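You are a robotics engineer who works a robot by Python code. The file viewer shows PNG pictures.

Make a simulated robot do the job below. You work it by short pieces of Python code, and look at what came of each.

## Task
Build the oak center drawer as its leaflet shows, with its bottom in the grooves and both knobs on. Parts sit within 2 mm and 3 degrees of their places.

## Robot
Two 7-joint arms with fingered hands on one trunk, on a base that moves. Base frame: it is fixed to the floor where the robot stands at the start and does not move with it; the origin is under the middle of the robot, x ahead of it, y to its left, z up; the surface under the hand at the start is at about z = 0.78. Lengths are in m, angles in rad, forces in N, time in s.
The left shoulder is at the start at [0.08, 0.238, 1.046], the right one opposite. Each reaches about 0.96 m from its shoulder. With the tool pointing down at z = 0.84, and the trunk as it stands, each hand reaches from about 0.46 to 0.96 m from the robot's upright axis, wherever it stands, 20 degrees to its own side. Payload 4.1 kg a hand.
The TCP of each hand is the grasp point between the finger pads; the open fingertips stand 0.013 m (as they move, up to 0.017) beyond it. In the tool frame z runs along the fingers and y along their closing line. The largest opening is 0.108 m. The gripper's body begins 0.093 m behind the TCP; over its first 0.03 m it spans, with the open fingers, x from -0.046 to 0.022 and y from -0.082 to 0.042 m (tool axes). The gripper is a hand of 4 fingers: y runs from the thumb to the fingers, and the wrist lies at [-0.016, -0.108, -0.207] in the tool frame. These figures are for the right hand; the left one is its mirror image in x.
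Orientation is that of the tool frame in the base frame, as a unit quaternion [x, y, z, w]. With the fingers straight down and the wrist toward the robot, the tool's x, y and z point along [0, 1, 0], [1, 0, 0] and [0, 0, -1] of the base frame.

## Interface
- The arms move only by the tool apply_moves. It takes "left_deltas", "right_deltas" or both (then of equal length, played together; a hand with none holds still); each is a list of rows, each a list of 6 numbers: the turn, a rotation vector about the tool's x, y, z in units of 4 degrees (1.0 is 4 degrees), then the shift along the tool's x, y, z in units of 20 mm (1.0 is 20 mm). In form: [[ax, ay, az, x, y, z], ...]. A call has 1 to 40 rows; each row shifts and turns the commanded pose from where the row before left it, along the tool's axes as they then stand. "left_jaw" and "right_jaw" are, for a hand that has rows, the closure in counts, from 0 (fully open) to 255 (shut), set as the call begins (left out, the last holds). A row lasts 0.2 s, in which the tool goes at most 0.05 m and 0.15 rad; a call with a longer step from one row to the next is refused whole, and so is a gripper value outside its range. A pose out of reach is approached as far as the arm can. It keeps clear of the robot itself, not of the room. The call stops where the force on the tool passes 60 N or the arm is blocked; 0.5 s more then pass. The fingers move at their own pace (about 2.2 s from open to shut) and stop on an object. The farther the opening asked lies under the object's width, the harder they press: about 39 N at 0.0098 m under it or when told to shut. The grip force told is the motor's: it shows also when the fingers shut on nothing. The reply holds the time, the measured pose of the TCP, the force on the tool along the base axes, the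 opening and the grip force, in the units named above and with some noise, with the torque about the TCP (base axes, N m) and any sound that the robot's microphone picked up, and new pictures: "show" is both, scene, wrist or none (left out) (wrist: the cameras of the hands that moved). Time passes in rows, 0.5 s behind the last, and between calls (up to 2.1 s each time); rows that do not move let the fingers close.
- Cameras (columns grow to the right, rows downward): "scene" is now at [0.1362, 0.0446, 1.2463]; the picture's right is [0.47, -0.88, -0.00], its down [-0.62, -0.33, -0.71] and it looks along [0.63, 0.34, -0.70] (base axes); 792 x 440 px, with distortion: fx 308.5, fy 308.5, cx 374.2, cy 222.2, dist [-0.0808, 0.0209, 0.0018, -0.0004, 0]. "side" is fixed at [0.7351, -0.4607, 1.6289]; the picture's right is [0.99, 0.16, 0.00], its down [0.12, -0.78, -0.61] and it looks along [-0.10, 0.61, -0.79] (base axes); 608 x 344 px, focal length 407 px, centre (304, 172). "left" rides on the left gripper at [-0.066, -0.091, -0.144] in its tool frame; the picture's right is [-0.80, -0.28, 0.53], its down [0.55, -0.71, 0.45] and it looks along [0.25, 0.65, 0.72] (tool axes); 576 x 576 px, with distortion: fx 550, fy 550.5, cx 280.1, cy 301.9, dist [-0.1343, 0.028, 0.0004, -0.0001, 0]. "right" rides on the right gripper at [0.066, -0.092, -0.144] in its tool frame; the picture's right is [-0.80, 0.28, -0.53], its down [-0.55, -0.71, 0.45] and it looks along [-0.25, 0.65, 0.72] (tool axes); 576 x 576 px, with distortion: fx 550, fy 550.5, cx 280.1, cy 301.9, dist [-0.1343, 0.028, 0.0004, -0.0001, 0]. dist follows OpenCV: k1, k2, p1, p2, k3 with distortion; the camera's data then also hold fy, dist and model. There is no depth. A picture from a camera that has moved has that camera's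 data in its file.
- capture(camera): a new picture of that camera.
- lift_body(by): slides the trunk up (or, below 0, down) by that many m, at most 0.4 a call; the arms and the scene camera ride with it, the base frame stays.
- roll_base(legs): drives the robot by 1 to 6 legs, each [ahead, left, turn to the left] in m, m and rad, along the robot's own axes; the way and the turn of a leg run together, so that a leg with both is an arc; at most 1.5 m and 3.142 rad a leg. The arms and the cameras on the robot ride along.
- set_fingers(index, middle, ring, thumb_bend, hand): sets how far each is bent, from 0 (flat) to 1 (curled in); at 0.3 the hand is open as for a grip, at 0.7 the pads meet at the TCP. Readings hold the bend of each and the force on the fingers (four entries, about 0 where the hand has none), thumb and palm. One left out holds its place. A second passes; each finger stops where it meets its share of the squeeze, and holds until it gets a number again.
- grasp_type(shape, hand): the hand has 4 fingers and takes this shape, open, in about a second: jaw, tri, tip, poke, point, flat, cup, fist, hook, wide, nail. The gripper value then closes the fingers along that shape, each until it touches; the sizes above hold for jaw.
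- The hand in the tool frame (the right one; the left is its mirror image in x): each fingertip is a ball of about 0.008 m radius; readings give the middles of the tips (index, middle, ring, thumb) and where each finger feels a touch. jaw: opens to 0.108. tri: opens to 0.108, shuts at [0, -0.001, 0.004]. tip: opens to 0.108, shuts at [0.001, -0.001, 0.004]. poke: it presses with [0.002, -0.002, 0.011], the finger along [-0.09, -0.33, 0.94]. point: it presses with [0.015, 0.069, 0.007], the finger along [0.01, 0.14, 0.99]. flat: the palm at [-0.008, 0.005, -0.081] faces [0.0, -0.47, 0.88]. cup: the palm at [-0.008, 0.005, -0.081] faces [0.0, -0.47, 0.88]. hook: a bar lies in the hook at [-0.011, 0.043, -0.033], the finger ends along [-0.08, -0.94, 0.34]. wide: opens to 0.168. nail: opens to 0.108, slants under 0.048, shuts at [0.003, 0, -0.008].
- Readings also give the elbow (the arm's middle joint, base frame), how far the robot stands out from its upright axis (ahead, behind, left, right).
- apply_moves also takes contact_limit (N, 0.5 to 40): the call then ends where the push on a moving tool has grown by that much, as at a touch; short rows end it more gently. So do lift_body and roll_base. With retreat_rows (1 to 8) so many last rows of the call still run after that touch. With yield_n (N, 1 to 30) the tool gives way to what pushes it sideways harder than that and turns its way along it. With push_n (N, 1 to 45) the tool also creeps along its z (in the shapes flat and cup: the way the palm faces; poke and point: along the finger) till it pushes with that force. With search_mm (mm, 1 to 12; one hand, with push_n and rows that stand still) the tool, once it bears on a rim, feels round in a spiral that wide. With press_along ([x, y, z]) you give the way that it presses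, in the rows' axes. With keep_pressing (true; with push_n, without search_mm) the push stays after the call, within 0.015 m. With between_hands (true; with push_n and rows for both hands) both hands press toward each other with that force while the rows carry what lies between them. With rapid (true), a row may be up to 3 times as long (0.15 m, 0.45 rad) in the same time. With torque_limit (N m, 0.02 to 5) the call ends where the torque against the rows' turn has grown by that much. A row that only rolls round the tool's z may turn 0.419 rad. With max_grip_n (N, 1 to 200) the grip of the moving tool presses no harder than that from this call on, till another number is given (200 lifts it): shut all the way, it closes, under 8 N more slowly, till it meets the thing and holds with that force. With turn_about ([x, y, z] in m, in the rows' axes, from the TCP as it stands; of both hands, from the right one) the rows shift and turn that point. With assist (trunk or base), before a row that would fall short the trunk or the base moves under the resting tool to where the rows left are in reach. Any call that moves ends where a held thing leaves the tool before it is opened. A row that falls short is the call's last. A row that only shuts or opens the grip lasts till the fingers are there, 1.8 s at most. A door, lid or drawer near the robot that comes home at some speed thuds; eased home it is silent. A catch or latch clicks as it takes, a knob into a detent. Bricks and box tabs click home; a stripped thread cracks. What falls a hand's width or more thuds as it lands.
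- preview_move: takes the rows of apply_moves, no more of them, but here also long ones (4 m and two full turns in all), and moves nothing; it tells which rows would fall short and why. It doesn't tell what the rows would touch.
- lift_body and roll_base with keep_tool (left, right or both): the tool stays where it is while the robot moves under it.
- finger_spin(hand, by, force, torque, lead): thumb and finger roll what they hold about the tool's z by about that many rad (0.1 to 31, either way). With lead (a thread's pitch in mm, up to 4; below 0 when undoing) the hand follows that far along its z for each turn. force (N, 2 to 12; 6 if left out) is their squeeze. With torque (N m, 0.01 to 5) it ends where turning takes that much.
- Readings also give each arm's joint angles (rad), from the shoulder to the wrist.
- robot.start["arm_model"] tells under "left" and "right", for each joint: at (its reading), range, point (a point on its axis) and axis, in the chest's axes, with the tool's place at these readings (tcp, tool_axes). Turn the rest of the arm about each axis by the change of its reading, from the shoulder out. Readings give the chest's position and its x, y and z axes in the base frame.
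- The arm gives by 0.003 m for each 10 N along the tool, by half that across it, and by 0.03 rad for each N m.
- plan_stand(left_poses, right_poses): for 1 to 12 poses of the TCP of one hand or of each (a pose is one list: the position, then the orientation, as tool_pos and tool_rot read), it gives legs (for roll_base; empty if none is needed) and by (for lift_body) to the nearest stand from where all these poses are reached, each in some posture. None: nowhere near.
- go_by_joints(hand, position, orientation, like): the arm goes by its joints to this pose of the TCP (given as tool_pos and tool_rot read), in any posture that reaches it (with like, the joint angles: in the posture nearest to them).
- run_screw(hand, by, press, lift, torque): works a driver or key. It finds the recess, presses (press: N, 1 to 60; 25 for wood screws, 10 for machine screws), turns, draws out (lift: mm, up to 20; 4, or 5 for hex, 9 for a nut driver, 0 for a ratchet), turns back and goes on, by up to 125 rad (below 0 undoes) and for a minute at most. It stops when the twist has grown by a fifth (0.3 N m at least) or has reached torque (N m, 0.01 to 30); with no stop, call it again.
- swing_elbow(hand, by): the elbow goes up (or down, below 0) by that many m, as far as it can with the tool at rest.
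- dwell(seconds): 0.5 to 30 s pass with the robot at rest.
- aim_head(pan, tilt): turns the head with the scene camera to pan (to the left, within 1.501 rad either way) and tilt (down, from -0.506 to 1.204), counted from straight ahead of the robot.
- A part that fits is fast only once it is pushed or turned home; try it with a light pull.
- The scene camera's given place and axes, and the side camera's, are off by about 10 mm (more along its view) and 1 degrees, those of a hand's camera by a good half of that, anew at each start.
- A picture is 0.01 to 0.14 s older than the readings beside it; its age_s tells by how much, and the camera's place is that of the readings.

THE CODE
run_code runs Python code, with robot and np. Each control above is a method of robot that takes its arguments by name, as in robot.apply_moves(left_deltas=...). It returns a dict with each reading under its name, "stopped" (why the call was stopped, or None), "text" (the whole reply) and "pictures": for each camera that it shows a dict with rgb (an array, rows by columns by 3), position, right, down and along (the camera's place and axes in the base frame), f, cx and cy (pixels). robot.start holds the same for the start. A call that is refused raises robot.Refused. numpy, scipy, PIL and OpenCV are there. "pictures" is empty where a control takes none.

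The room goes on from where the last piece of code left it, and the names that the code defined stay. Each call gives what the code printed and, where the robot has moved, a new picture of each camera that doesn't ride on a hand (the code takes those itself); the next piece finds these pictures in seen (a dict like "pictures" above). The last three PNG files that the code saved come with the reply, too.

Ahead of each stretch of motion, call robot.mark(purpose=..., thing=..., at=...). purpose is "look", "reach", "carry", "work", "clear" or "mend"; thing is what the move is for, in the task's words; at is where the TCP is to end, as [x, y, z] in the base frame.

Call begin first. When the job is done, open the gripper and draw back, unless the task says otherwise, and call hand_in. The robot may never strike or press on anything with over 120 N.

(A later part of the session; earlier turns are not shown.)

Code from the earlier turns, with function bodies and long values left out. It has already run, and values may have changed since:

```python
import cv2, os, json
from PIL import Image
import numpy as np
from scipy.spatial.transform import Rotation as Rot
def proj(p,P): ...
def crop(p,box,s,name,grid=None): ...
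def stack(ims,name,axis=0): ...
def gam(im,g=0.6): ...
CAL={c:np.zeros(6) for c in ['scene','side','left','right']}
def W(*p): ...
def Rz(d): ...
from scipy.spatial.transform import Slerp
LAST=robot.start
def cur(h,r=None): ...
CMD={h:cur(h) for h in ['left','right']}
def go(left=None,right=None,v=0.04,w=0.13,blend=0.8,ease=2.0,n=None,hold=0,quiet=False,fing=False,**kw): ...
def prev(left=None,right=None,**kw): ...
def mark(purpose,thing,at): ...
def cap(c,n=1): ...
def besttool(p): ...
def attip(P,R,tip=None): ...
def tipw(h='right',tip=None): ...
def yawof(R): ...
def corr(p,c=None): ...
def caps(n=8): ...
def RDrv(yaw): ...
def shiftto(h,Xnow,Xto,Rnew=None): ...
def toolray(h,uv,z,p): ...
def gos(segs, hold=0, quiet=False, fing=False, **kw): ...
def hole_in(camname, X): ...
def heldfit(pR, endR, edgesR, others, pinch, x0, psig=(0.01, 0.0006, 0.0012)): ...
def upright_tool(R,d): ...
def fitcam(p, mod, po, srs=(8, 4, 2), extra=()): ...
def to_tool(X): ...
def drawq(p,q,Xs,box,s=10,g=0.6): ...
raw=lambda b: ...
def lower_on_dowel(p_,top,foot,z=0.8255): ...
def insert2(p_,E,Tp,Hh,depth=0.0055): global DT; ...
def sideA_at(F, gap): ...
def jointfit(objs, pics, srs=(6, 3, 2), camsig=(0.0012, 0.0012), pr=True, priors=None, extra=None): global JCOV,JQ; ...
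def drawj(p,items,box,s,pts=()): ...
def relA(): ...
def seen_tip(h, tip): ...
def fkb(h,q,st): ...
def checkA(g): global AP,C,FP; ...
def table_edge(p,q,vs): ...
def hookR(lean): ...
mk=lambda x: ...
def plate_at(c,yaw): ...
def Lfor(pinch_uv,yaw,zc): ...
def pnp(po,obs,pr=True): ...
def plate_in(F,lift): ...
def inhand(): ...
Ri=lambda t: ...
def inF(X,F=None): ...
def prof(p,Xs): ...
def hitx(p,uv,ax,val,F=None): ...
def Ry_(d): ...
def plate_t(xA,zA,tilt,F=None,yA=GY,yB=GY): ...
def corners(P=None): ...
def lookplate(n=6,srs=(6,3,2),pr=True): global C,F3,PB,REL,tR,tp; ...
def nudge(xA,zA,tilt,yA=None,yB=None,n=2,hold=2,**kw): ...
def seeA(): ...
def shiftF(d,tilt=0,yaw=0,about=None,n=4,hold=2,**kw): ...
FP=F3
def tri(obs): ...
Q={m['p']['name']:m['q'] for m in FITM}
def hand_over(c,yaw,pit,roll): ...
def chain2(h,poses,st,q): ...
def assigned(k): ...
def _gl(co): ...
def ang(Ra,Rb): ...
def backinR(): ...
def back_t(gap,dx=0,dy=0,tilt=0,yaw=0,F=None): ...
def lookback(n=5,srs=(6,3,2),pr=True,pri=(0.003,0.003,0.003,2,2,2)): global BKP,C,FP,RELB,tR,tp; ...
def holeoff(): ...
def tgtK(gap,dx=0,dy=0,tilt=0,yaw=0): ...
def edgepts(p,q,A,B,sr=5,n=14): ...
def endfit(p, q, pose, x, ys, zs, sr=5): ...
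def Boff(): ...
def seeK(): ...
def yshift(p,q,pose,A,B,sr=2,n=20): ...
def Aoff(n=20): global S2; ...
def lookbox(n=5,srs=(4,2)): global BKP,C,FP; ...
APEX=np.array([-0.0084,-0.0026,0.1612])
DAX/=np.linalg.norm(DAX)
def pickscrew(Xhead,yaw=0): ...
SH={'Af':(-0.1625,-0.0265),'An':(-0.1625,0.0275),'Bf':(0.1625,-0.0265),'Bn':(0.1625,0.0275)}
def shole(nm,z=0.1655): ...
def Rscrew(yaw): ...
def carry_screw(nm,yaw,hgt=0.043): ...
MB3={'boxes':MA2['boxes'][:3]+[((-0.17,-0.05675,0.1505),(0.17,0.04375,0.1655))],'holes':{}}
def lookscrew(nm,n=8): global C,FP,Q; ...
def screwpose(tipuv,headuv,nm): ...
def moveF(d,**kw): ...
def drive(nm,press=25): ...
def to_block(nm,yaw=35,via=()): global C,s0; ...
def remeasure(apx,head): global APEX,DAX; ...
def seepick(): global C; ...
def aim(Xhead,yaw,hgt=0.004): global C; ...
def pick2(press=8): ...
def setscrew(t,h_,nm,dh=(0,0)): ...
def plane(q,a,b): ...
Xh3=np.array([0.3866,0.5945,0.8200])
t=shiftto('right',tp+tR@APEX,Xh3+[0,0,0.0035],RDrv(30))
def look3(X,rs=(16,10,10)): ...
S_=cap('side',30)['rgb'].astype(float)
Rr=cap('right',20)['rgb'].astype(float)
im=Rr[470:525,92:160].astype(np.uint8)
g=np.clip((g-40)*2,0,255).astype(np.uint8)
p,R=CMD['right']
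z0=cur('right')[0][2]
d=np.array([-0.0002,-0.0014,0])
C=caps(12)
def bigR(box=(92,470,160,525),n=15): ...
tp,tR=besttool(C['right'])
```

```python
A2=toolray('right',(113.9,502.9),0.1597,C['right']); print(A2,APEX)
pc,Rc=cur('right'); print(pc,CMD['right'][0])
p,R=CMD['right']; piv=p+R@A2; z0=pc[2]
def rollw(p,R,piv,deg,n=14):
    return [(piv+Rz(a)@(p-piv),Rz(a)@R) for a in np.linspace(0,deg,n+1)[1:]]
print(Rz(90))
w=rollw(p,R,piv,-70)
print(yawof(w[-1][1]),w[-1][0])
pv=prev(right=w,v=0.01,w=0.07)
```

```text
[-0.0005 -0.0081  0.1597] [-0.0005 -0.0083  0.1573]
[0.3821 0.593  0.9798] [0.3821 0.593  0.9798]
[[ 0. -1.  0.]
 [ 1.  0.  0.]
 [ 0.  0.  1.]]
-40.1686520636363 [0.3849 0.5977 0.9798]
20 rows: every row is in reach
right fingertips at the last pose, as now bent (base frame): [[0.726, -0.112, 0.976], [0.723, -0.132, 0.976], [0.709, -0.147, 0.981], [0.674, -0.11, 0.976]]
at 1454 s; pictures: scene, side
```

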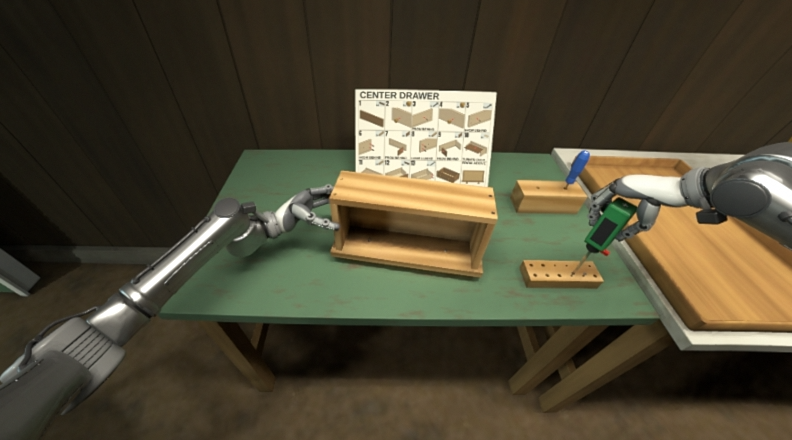

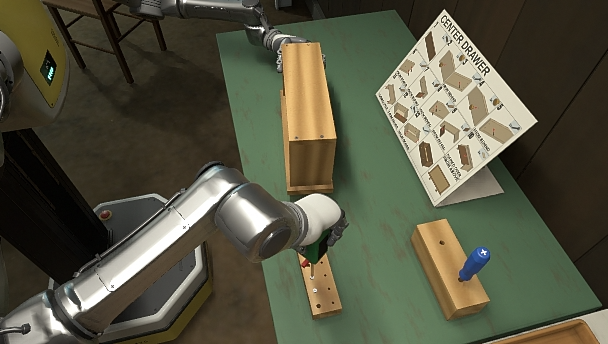

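```python
mark('work','screw',w[-1][0]-[0,0,0.002])
r=go(right=[p],n=4,push_n=5); print('down',z0-cur('right')[0][2])
if not r['stopped']:
    p,R=CMD['right']; piv=p+R@A2; w=rollw(p,R,piv,-70)
    r=go(right=w,v=0.01,w=0.07,ease=1.5,hold=2,push_n=5); print('down',z0-cur('right')[0][2]); print(r['text'].splitlines()[-3:])
C=caps(12); look3(W(Xh3)); bigR()
```

```text
right p [0.3818 0.5928 0.9796] d(mm) [-0.3 -0.2 -0.2] dR [ 0. -0. -0.] F [-0.6 -0.3  2.4] M [-0.02 -0.02 -0.02] w 0.028 g 39.3
  | left_mean force: [0.62, -0.11, 0.52] | left_touch: [[-0.0098, 0.0483, 0.0019], [0.0089, 0.0474, 0.0049], [0.0274, 0.0483, 0.0002], [0.0065, -0.0519, -0.0029]] | right_mean force: [-0.1, -0.26, 1.3] | right_touch: [[0.0108, 0.0186, 0.0038], [-0.0096, 0.0212, 0.0059], [-0.021, 0.0158, 0.0001], [-0.0007, -0.0215, 0.0037]] | right joints allow a turn about the tool's z of: [2.618, -3.142] | stops so far: 4, the hardest at 68 N
down 0.00019999999999997797
right p [0.3838 0.5975 0.9784] d(mm) [-0.9  0.  -1.2] dR [ 0.1 -0.2  0.3] F [-0.9  0.   0.9] M [-0.04  0.07  0.  ] w 0.028 g 39.3
  | left_mean force: [0.52, -0.44, 0.34] | left_touch: [[-0.0101, 0.0481, 0.0003], [0.009, 0.0484, 0.0056], [0.0273, 0.048, -0.0005], [0.0061, -0.0522, -0.0033]] | right_mean force: [-0.05, 0.11, 1.55] | right_touch: [[0.0116, 0.0194, 0.0043], [-0.0103, 0.0216, 0.0047], [-0.0208, 0.0164, 0.0004], [-0.0013, -0.0222, 0.0026]] | right joints allow a turn about the tool's z of: [1.396, -4.363] | stops so far: 4, the hardest at 68 N
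down 0.0013999999999999568
['chest axes: [[0.9186, 0.3951, -0.0035], [-0.3951, 0.9186, 0.0006], [0.0035, 0.0008, 1.0]]', 'head pan, tilt: [0.002, 0.801]', 'stops so far: 4, the hardest at 68 N']
right [115.8 500.2] (99, 484, 131, 516)
scene [573.1 272.8] (563, 262, 583, 282)
side [312.  277.1] (302, 267, 322, 287)
at 1460 s; pictures: scene, side, a.png, b.png
```

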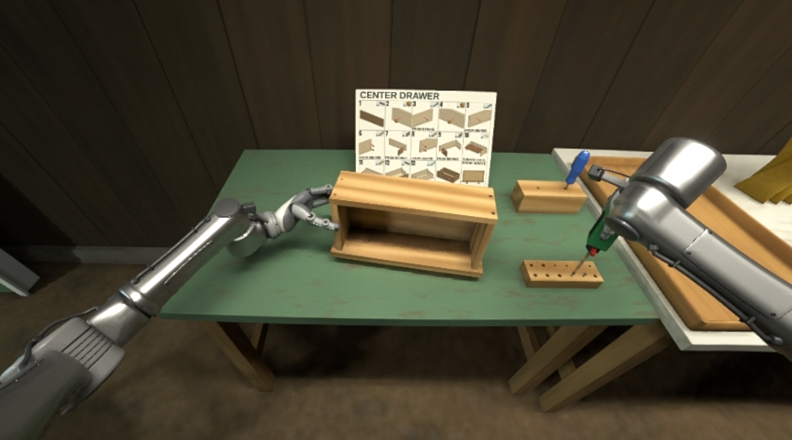

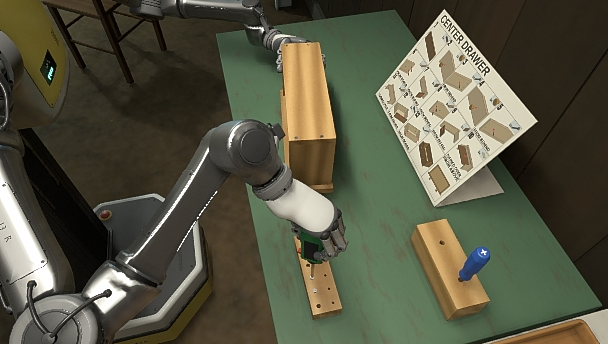

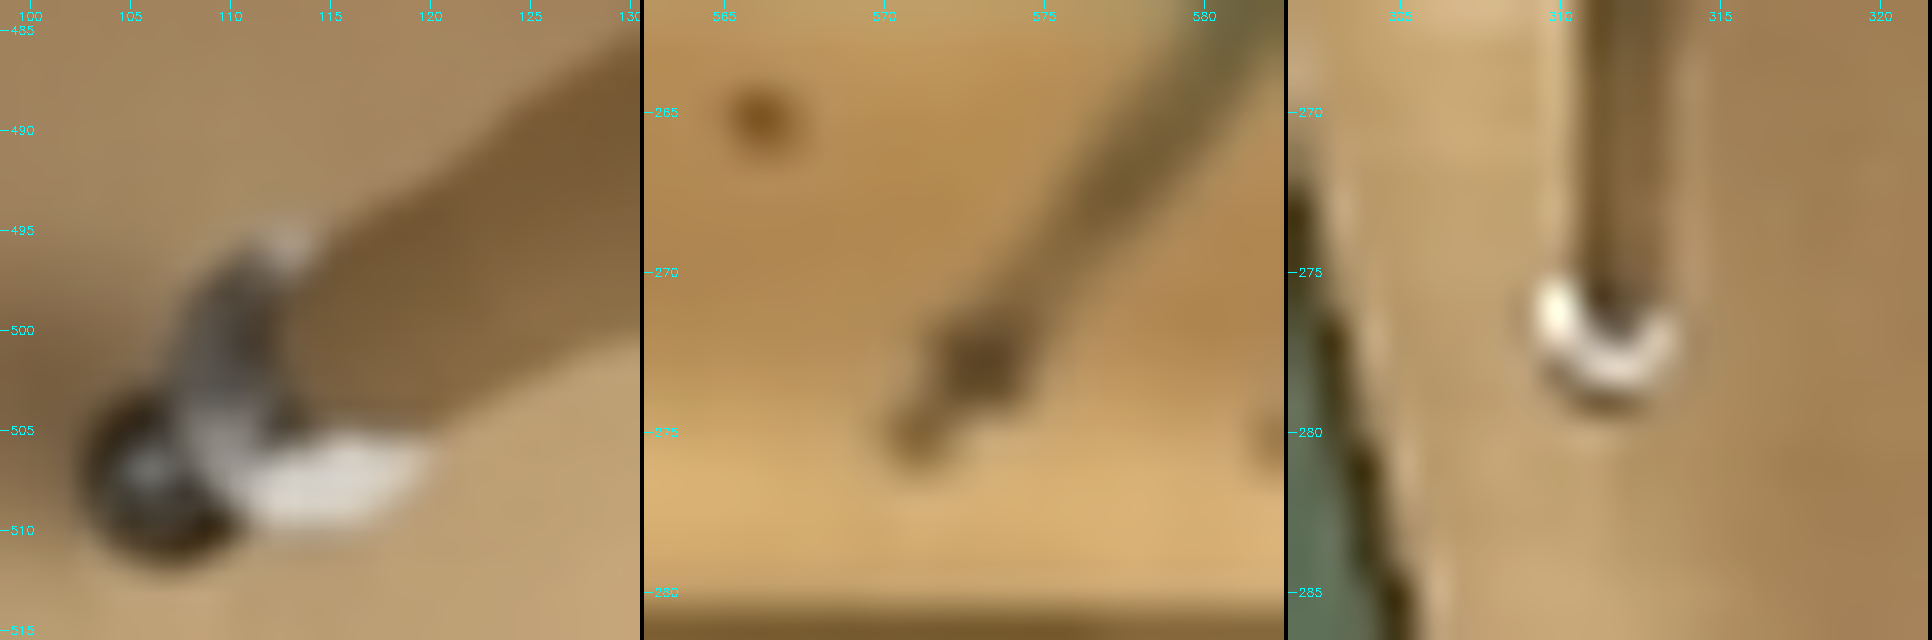

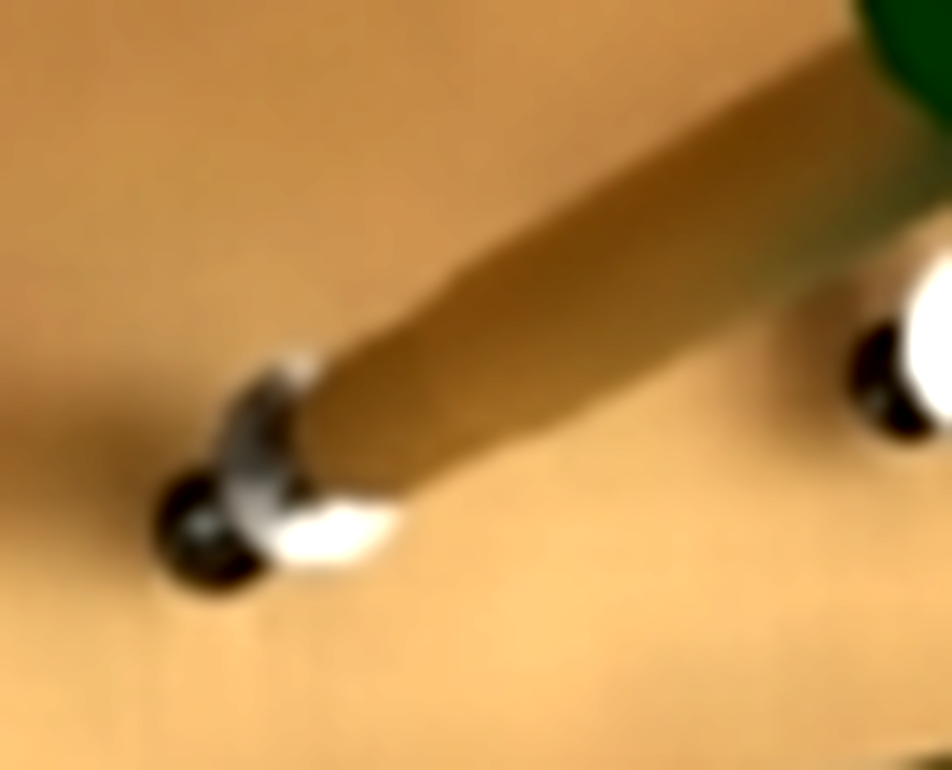

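```python
APEX=A2.copy(); APEX[2]=0.1585
p,R=CMD['right']
mark('carry','screw',p+[0,0,0.02])
r=go(right=[p+[0,0,0.021]],v=0.004,ease=1.5,hold=2)
seepick()
```

```text
right p [0.3833 0.5966 0.9974] d(mm) [-0.5 -0.9 -2. ] dR [ 0.  -0.1 -0. ] F [-0.5  0.1 -4.3] M [ 0.03 -0.01  0.01] w 0.0279 g 39.6
  | left_mean force: [0.18, 0.34, 0.66] | left_touch: [[-0.0101, 0.0474, 0.0009], [0.0091, 0.0475, 0.0048], [0.0265, 0.048, -0.0001], [0.0061, -0.0513, -0.0031]] | right_mean force: [-0.12, -0.11, -3.08] | right_touch: [[0.0108, 0.0191, 0.0041], [-0.0096, 0.021, 0.0041], [-0.0205, 0.0165, 0.0], [-0.0006, -0.0221, 0.0028]] | right joints allow a turn about the tool's z of: [1.396, -4.363] | stops so far: 4, the hardest at 68 N
yaw -39.839887114072745
at 1462 s; pictures: scene, side, a.png
```

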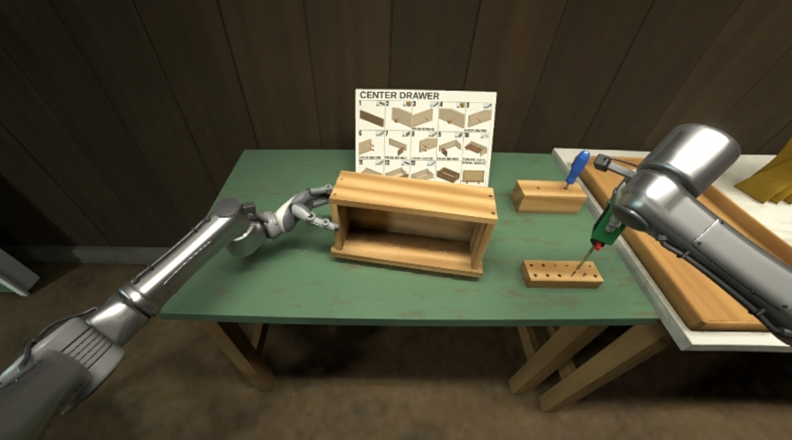

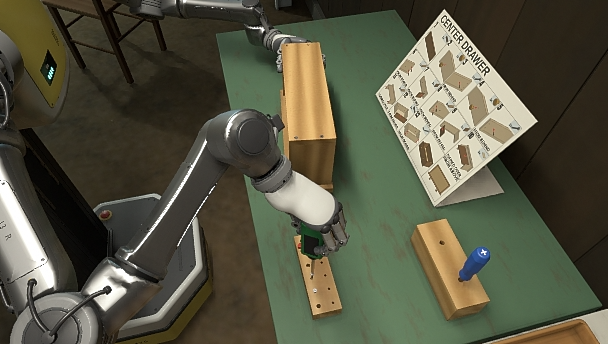

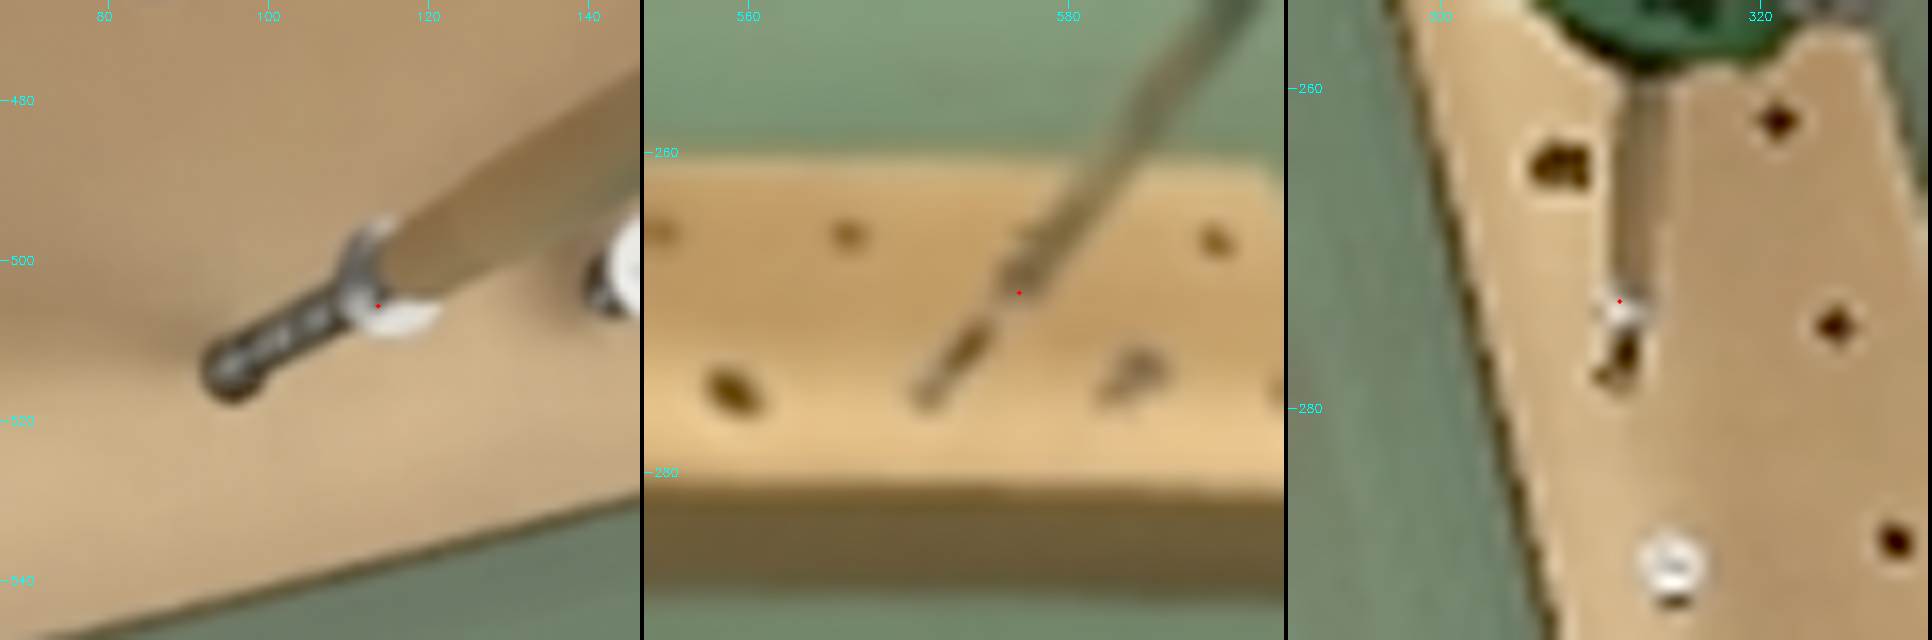

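```python
print(SH, shole('Bf'), shole('Bn'))
def carryB(nm,yaw,hgt=0.041):
    p,R=CMD['right']; tg=attip(shole(nm)+hgt*FP[1][:,2],Rscrew(yaw),APEX); Sl=Slerp([0,1],Rot.from_matrix([R,tg[1]]))
    return [p+[0,0,0.045],(np.array([0.33,0.62,1.16]),Sl(0.35).as_matrix()),(np.array([0.23,0.635,1.225]),Sl(0.55).as_matrix()),(tg[0]+[0.035,0,0.025],tg[1]),tg]
for yaw in (20,35,50,65,80):
    w=carryB('Bf',yaw); print(yaw); pv=prev(right=w,v=0.045,w=0.12)
print(LAST['right_joint angles'], LAST['right_elbow'] if 'right_elbow' in LAST else '')
print([ (j['range']) for j in robot.start['arm_model']['right']['joints']] if 'joints' in robot.start['arm_model']['right'] else robot.start['arm_model']['right'])
```

```text
{'Af': (-0.1625, -0.0265), 'An': (-0.1625, 0.0275), 'Bf': (0.1625, -0.0265), 'Bn': (0.1625, 0.0275)} [-0.1642  0.7246  0.9894] [-0.1734  0.6714  0.9892]
20
19 rows: every row is in reach
right fingertips at the last pose, as now bent (base frame): [[0.607, 0.466, 1.184], [0.623, 0.453, 1.184], [0.629, 0.434, 1.189], [0.58, 0.422, 1.184]]
35
19 rows: every row is in reach
right fingertips at the last pose, as now bent (base frame): [[0.6, 0.467, 1.184], [0.618, 0.459, 1.184], [0.629, 0.442, 1.189], [0.584, 0.417, 1.184]]
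50
20 rows: every row is in reach
right fingertips at the last pose, as now bent (base frame): [[0.592, 0.466, 1.184], [0.612, 0.463, 1.184], [0.626, 0.449, 1.189], [0.59, 0.414, 1.184]]
65
21 rows: every row is in reach
right fingertips at the last pose, as now bent (base frame): [[0.585, 0.463, 1.184], [0.605, 0.465, 1.184], [0.623, 0.455, 1.189], [0.597, 0.412, 1.184]]
80
22 rows: every row is in reach
right fingertips at the last pose, as now bent (base frame): [[0.579, 0.458, 1.184], [0.598, 0.465, 1.184], [0.617, 0.46, 1.189], [0.603, 0.412, 1.184]]
[0.37, 1.131, -0.286, 2.187, 0.583, -1.784, 1.321] [0.4025, -0.3534, 1.0736]
{'at': [1.494, 1.0465, -0.73845, 1.74376, -1.88042, 1.73451, -2.22337], 'range': [[-1.15192, 2.96706], [-0.40143, 2.56563], [-2.56563, 2.56563], [0.03491, 2.51327], [-2.86234, 2.86234], [-2.00713, 2.00713], [-3.00197, 3.00197]], 'point': [[0.0663, -0.1666, 0.0004], [0.0879, -0.2343, 0.0196], [0.1719, -0.3107, 0.0367], [0.384, -0.4677, 0.0932], [0.4493, -0.4019, 0.1529], [0.4928, -0.1864, 0.2324], [0.5262, -0.1864, 0.1886]], 'axis': [[-0.0011, -0.9556, 0.2947], [-0.0733, -0.2938, -0.9531], [0.7313, -0.6656, 0.1489], [-0.4521, -0.3096, 0.8365], [0.3772, 0.7835, 0.4938], [-0.6321, 0.6075, -0.4811], [0.6064, 0.0013, -0.7952]], 'slides': [False, False, False, False, False, False, False], 'tcp': [0.6022, -0.1699, 0.0261], 'tool_axes': [[-0.0006, 1.0, 0.0012], [1.0, 0.0006, 0.0057], [0.0057, 0.0012, -1.0]]}
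at 1462 s; pictures: scene, side
```

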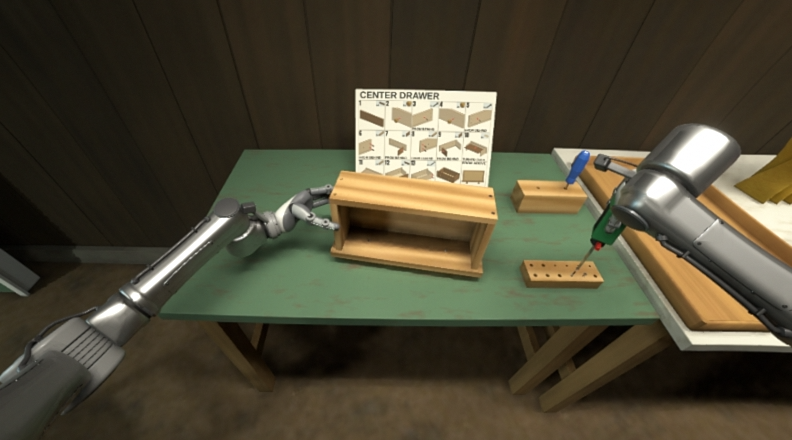

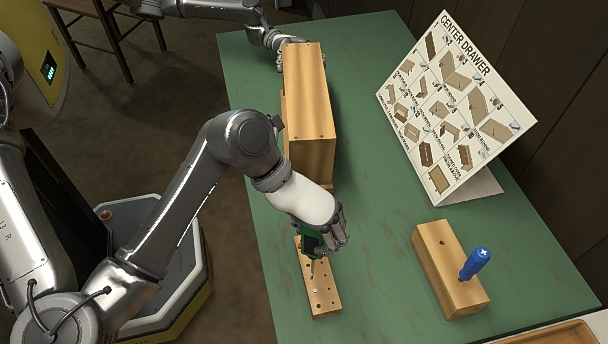

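```python
def carry_B(nm,yaw):
    p,R=CMD['right']; w=carryB(nm,yaw); pv=prev(right=w,v=0.035,w=0.12)
    if 'every row' not in pv['text']: return None
    mark('carry','screw',w[-1][0]-[0,0,0.025])
    r=gos([dict(right=[p-0.022*(R@DAX)],v=0.007,ease=1),dict(right=w,v=0.035,w=0.12,ease=2.5)],hold=3); print(r['right_joint angles']); return r
r=carry_B('Bf',40)
def lookscrewB(nm,n=8):
    global C,FP,Q
    C=caps(n); FP,=jointfit([(MB3,FP)],list(C.values()),srs=(5,3,2),priors=[(0.002,0.002,0.0005,0.5,0.5,1.)]); Q=dict(JQ)
    H=shole(nm); out=[]
    for c,r_ in(('right',32),('scene',16),('side',16)):
        u=proj(Q[c],W(H+[0,0,0.016]))[0]; b=(int(u[0]-r_),int(u[1]-r_),int(u[0]+r_),int(u[1]+r_)); print(c,'hole px',proj(Q[c],W(H))[0].round(1))
        out.append(drawq(C[c],Q[c],[H+z*FP[1][:,2] for z in np.arange(0,0.046,0.005)],b,640//(2*r_),0.7))
    stack(out,'a.png',1)
    stack([C['left']['rgb'],C['right']['rgb']],'b.png',1); print('left hole px',proj(Q['left'],W(H))[0].round(1))
lookscrewB('Bf')
```

```text
23 rows: every row is in reach
right fingertips at the last pose, as now bent (base frame): [[0.597, 0.467, 1.184], [0.616, 0.46, 1.184], [0.628, 0.444, 1.189], [0.586, 0.416, 1.184]]
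right p [-0.1686  0.7212  1.188 ] d(mm) [ 0.6 -0.7 -1. ] dR [ 0.2  0.1 -0.3] F [ 0.8 -0.6 -3.1] M [-0.05  0.06  0.01] w 0.0283 g 38.8
  | left_mean force: [0.64, -1.67, 1.2] | left_touch: [[-0.01, 0.0486, 0.0011], [0.0089, 0.0487, 0.0037], [0.0272, 0.0485, -0.0002], [0.0056, -0.0525, -0.003]] | right_mean force: [-0.01, 0.02, -3.13] | right_touch: [[0.0091, 0.0192, 0.0038], [-0.0097, 0.0204, 0.005], [-0.0216, 0.0158, 0.0001], [-0.0007, -0.0225, 0.0033]] | right joints allow a turn about the tool's z of: [2.269, -1.396] | stops so far: 4, the hardest at 68 N
[1.463, 0.45, -0.808, 1.63, 1.065, -1.492, 0.634]
 obj 0 left 92 0 mad 0.14; obj 0 right 24 0 mad 0.05; obj 0 scene 137 0 mad 0.10; obj 0 side 58 0 mad 0.10;
right hole px [ 89.8 514. ]
scene hole px [341.1 178.1]
side hole px [307.8  43.7]
left hole px [445.9 257.1]
at 1470 s; pictures: scene, side, a.png, b.png
```

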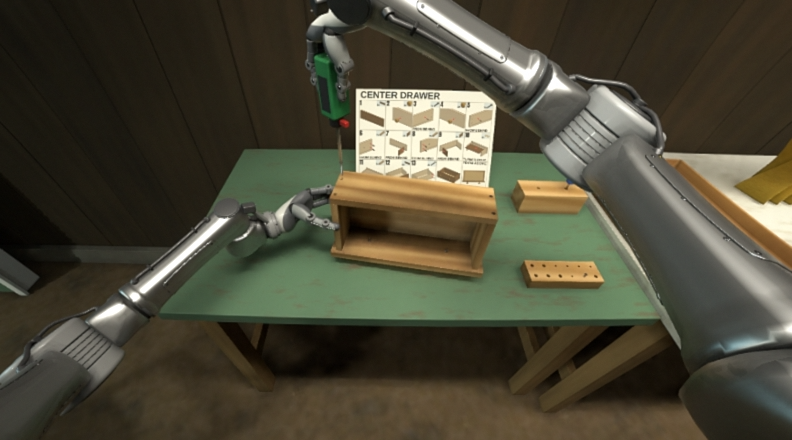

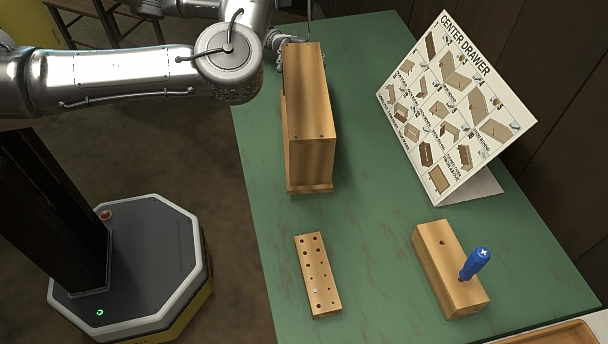

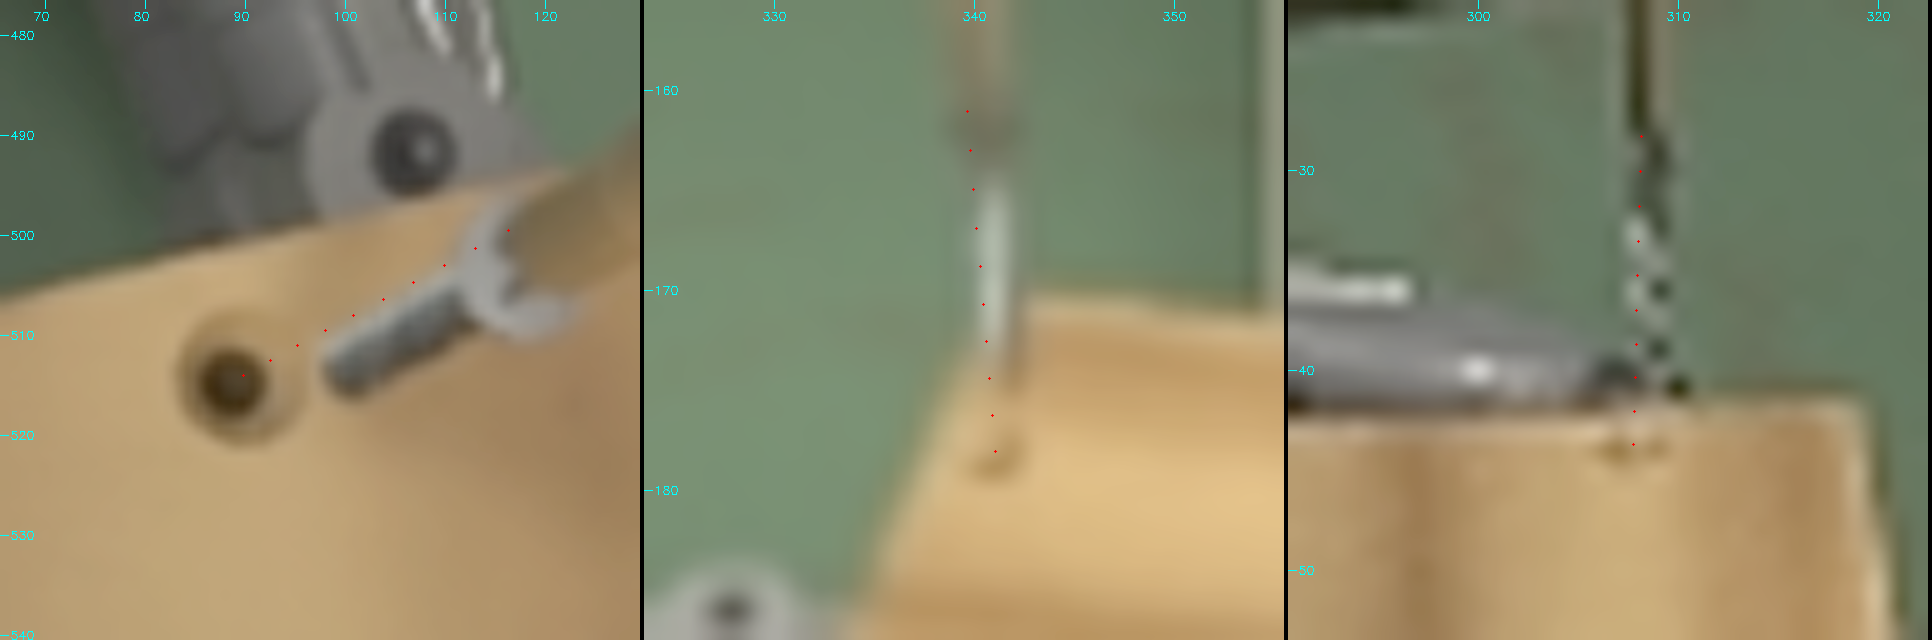

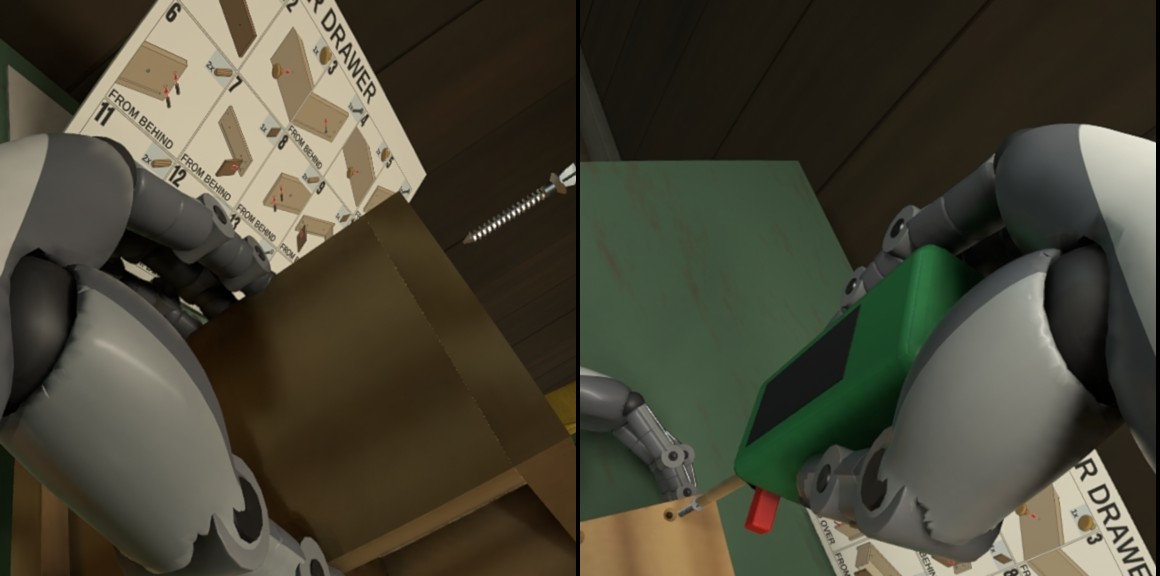

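```python
H=shole('Bf')
Image.fromarray(drawq(C['left'],Q['left'],[H+z*FP[1][:,2] for z in np.arange(0,0.046,0.005)],(430,160,576,276),10,0.6)).save('a.png')
def screwpose4(tipuv,headuv,nm):
    cams=('right','scene','side','left')
    Xt,e1=tri([(Q[c],u) for c,u in zip(cams,tipuv) if u]); Xh,e2=tri([(Q[c],u) for c,u in zip(cams,headuv) if u])
    H=np.r_[SH[nm],0.1655]; t=inF(Xt,FP)-H; h_=inF(Xh,FP)-H; print('tip mm',(t*1000).round(1),e1); print('head mm',(h_*1000).round(1),e2); return t,h_
t,h_=screwpose4([(99,514.3),(341.7,176),(308.6,41.5),(462,243)],[(117.7,503),(340.4,162),(308.5,29),(563,185)],'Bf')
```

```text
tip mm [-1.4 -2.   6.5] [array([-1.9, -0.6]), array([ 0. , -0.7]), array([0.1, 0.4]), array([-0.4,  1.3])]
head mm [-1.6 -0.5 43.1] [array([-1. , -0.1]), array([ 0.1, -0.3]), array([-0.1,  0.3]), array([ 0.2, -2. ])]
at 1470 s; pictures: a.png
```

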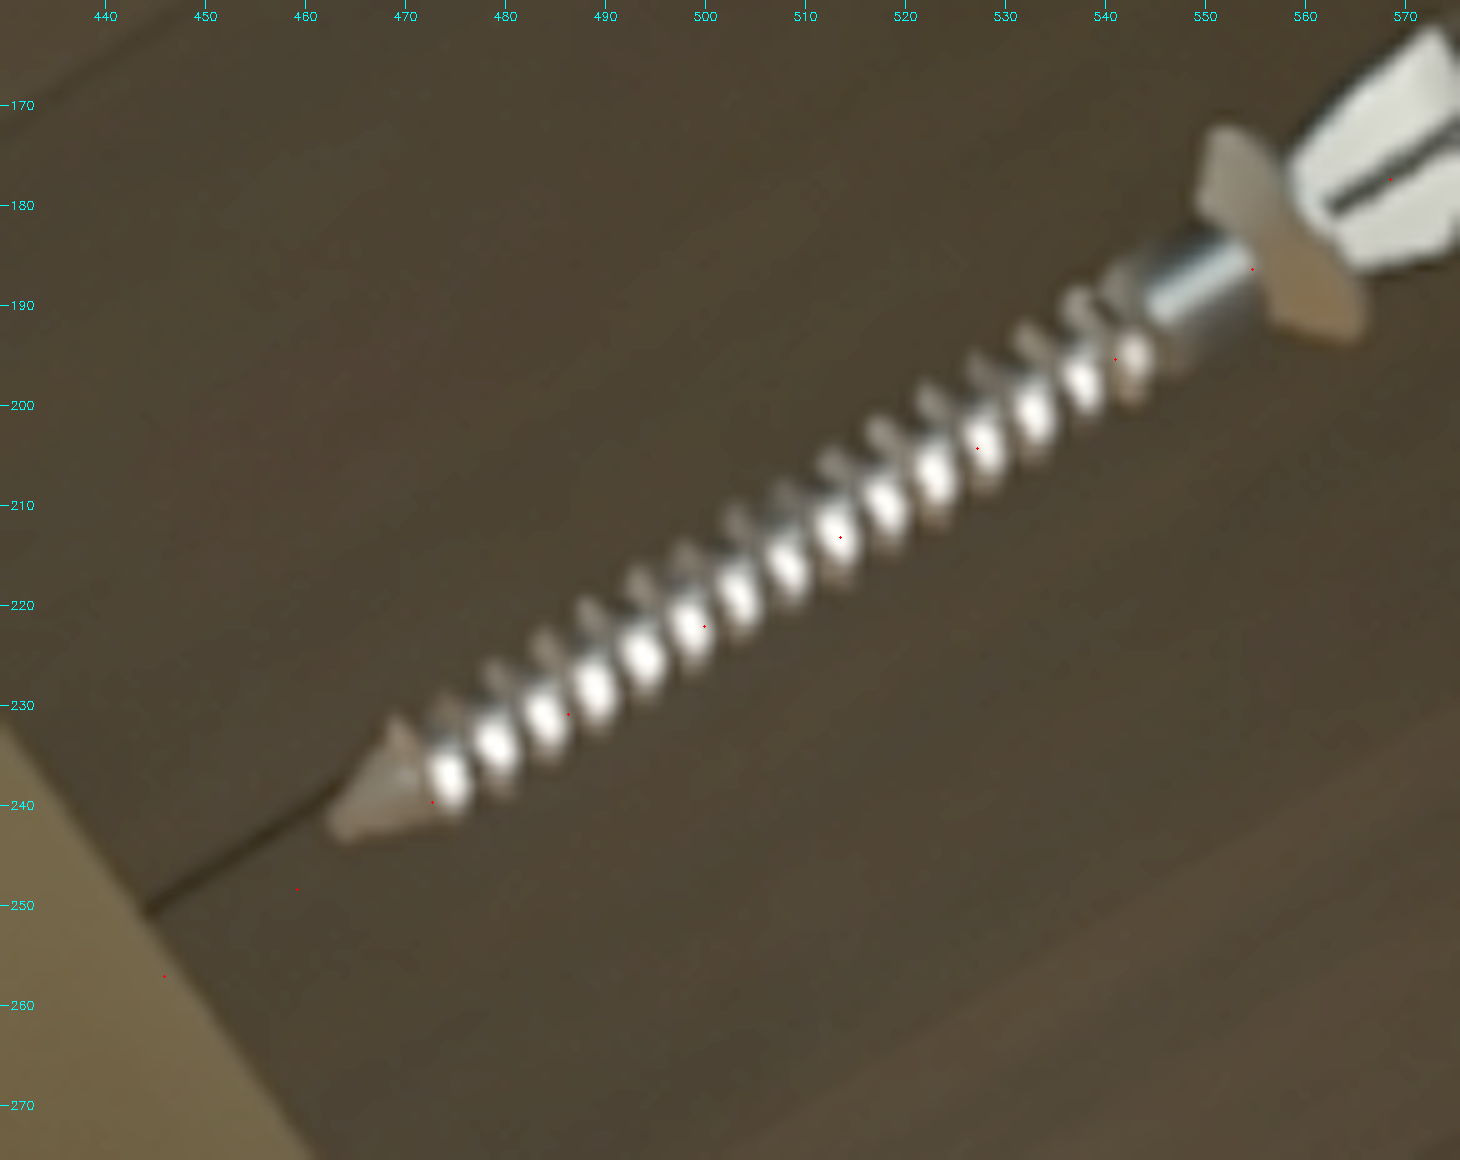

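```python
t,h_=screwpose4([(99.3,514.1),(341.6,175.7),(308.6,41.8),(462.5,242.5)],[(117.7,503),(340.4,162),(308.5,29.3),(558.5,182.8)],'Bf')
e=setscrew(t,h_,'Bf')
lookscrewB('Bf')
```

```text
tip mm [-1.5 -2.2  6.6] [array([-1.8, -0.4]), array([ 0.2, -0.5]), array([0.1, 0. ]), array([-0.9,  1.5])]
head mm [-1.2 -1.1 42.3] [array([-0.7, -0.7]), array([ 0. , -0.1]), array([0.1, 0.2]), array([ 1.3, -0.1])]
shift [-0.0016 -0.0015  0.    ] gap 0.007330705223362571
STOPPED: stopped in row 15 (right hand): the force on the tool changed by as much as was asked; the commanded pose now lies on the row's line, as far along as the tool got
right p [-0.1711  0.7201  1.1631] d(mm) [-0.3 -0.1  2.4] dR [ 0.2  0.1 -0.3] F [-0.7 -0.7 -2.1] M [-0.01  0.    0.05] w 0.0284 g 39.0
  | left_touch: [[-0.0102, 0.0482, 0.0008], [0.0086, 0.0477, 0.0046], [0.0275, 0.0481, -0.0002], [0.0063, -0.0522, -0.0033]] | right_touch: [[0.0088, 0.0197, 0.004], [-0.0099, 0.0211, 0.0046], [-0.0222, 0.0167, -0.0001], [-0.0018, -0.0221, 0.0027]] | right joints allow a turn about the tool's z of: [2.269, -1.571] | stops so far: 4, the hardest at 68 N | stopped in row 15 (right hand): the force on the tool changed by as much as was asked; the commanded pose now lies on the row's line, as far along as the tool got
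down 0.024899999999999922 expected 0.02533070522336257
 obj 0 left 91 0 mad 0.13; obj 0 right 24 0 mad 0.09; obj 0 scene 135 0 mad 0.11; obj 0 side 61 0 mad 0.09;
right hole px [105.9 507.3]
scene hole px [341. 178.]
side hole px [307.8  43.6]
left hole px [445.7 256.9]
at 1473 s; pictures: scene, side, a.png, b.png
```

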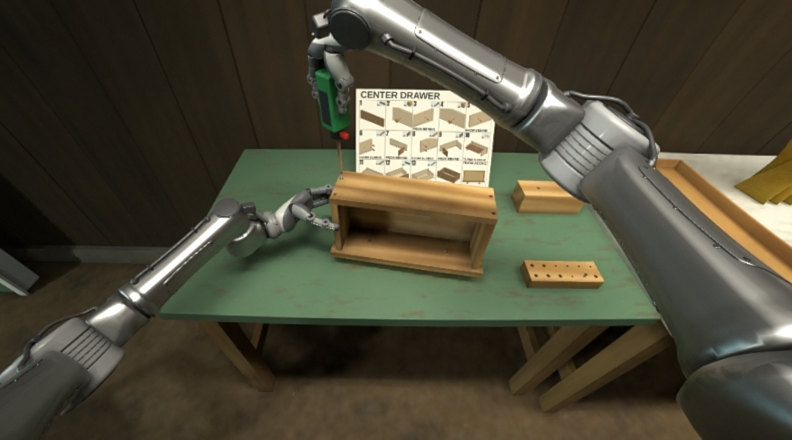

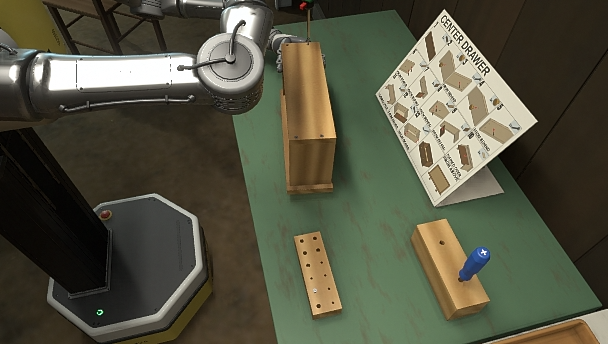

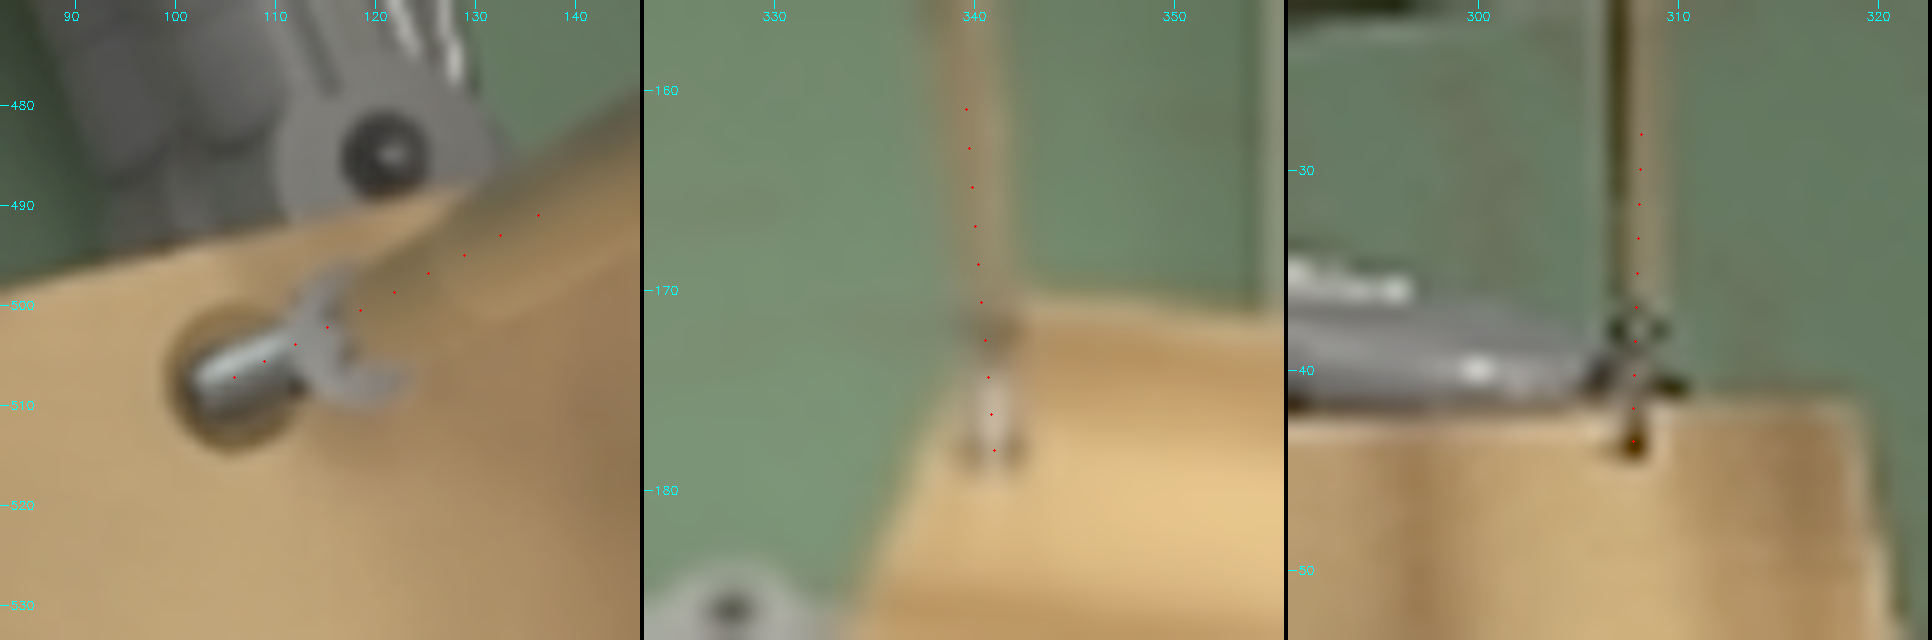

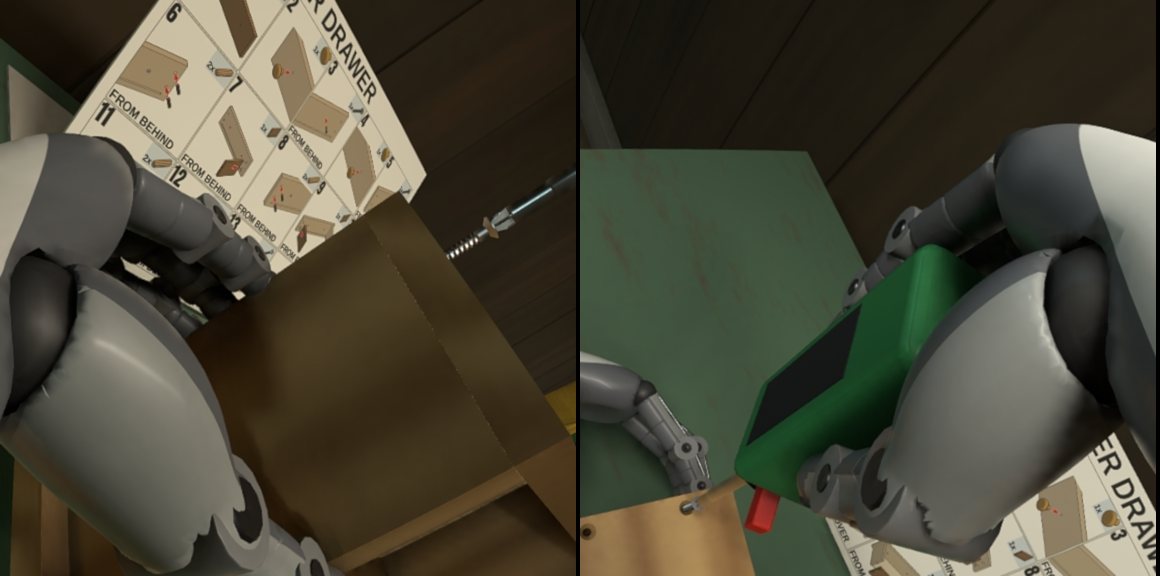

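```python
APEX=toolray('right',(117.5,503),0.1585,C['right']); DAX=APEX-[-0.005,-0.0017,0]; DAX/=np.linalg.norm(DAX); print(APEX)
r=drive('Bf')
lookscrewB('Bf'); print(FP[0], yawof(FP[1]), FP[1][:,2])
```

```text
[-0.0021 -0.0076  0.1585]
time 30.40000000000009 ['stops so far: 4, the hardest at 68 N', 'turned: 0.0', 'stopped: the driver has come to a stand: the screw is home, or wants a harder push']
yaw 41.61558783827993 apex over face [-1.1011 -1.1059 -1.0165]
STOPPED: the driver has come to a stand: the screw is home, or wants a harder push
left p [-0.1724  0.7075  0.9177] d(mm) [-0.6  1.5 -0.6] dR [-1.1  0.   0.1] F [0.7 0.2 0.1] M [-0.13  0.03 -0.19] w 0.0938 g 30.4
  | left_touch: [[-0.0099, 0.0491, 0.001], [0.009, 0.0488, 0.0052], [0.0277, 0.0493, 0.0004], [0.0063, -0.051, -0.0026]] | right_touch: [[0.0069, 0.02, 0.0033], [-0.0098, 0.0215, 0.0039], [-0.0231, 0.0151, -0.001], [-0.0011, -0.0222, 0.0026]] | stops so far: 4, the hardest at 68 N | turned: 0.0
 obj 0 left 86 0 mad 0.13; obj 0 right 24 0 mad 0.08; obj 0 scene 136 0 mad 0.09; obj 0 side 76 0 mad 0.10;
right hole px [115.8 501.9]
scene hole px [341.  177.9]
side hole px [308.   43.8]
left hole px [444.9 255.7]
[-0.0108  0.6679  0.8237] 169.4996761332736 [0.001  0.0119 0.9999]
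at 1504 s; pictures: scene, side, a.png, b.png
```

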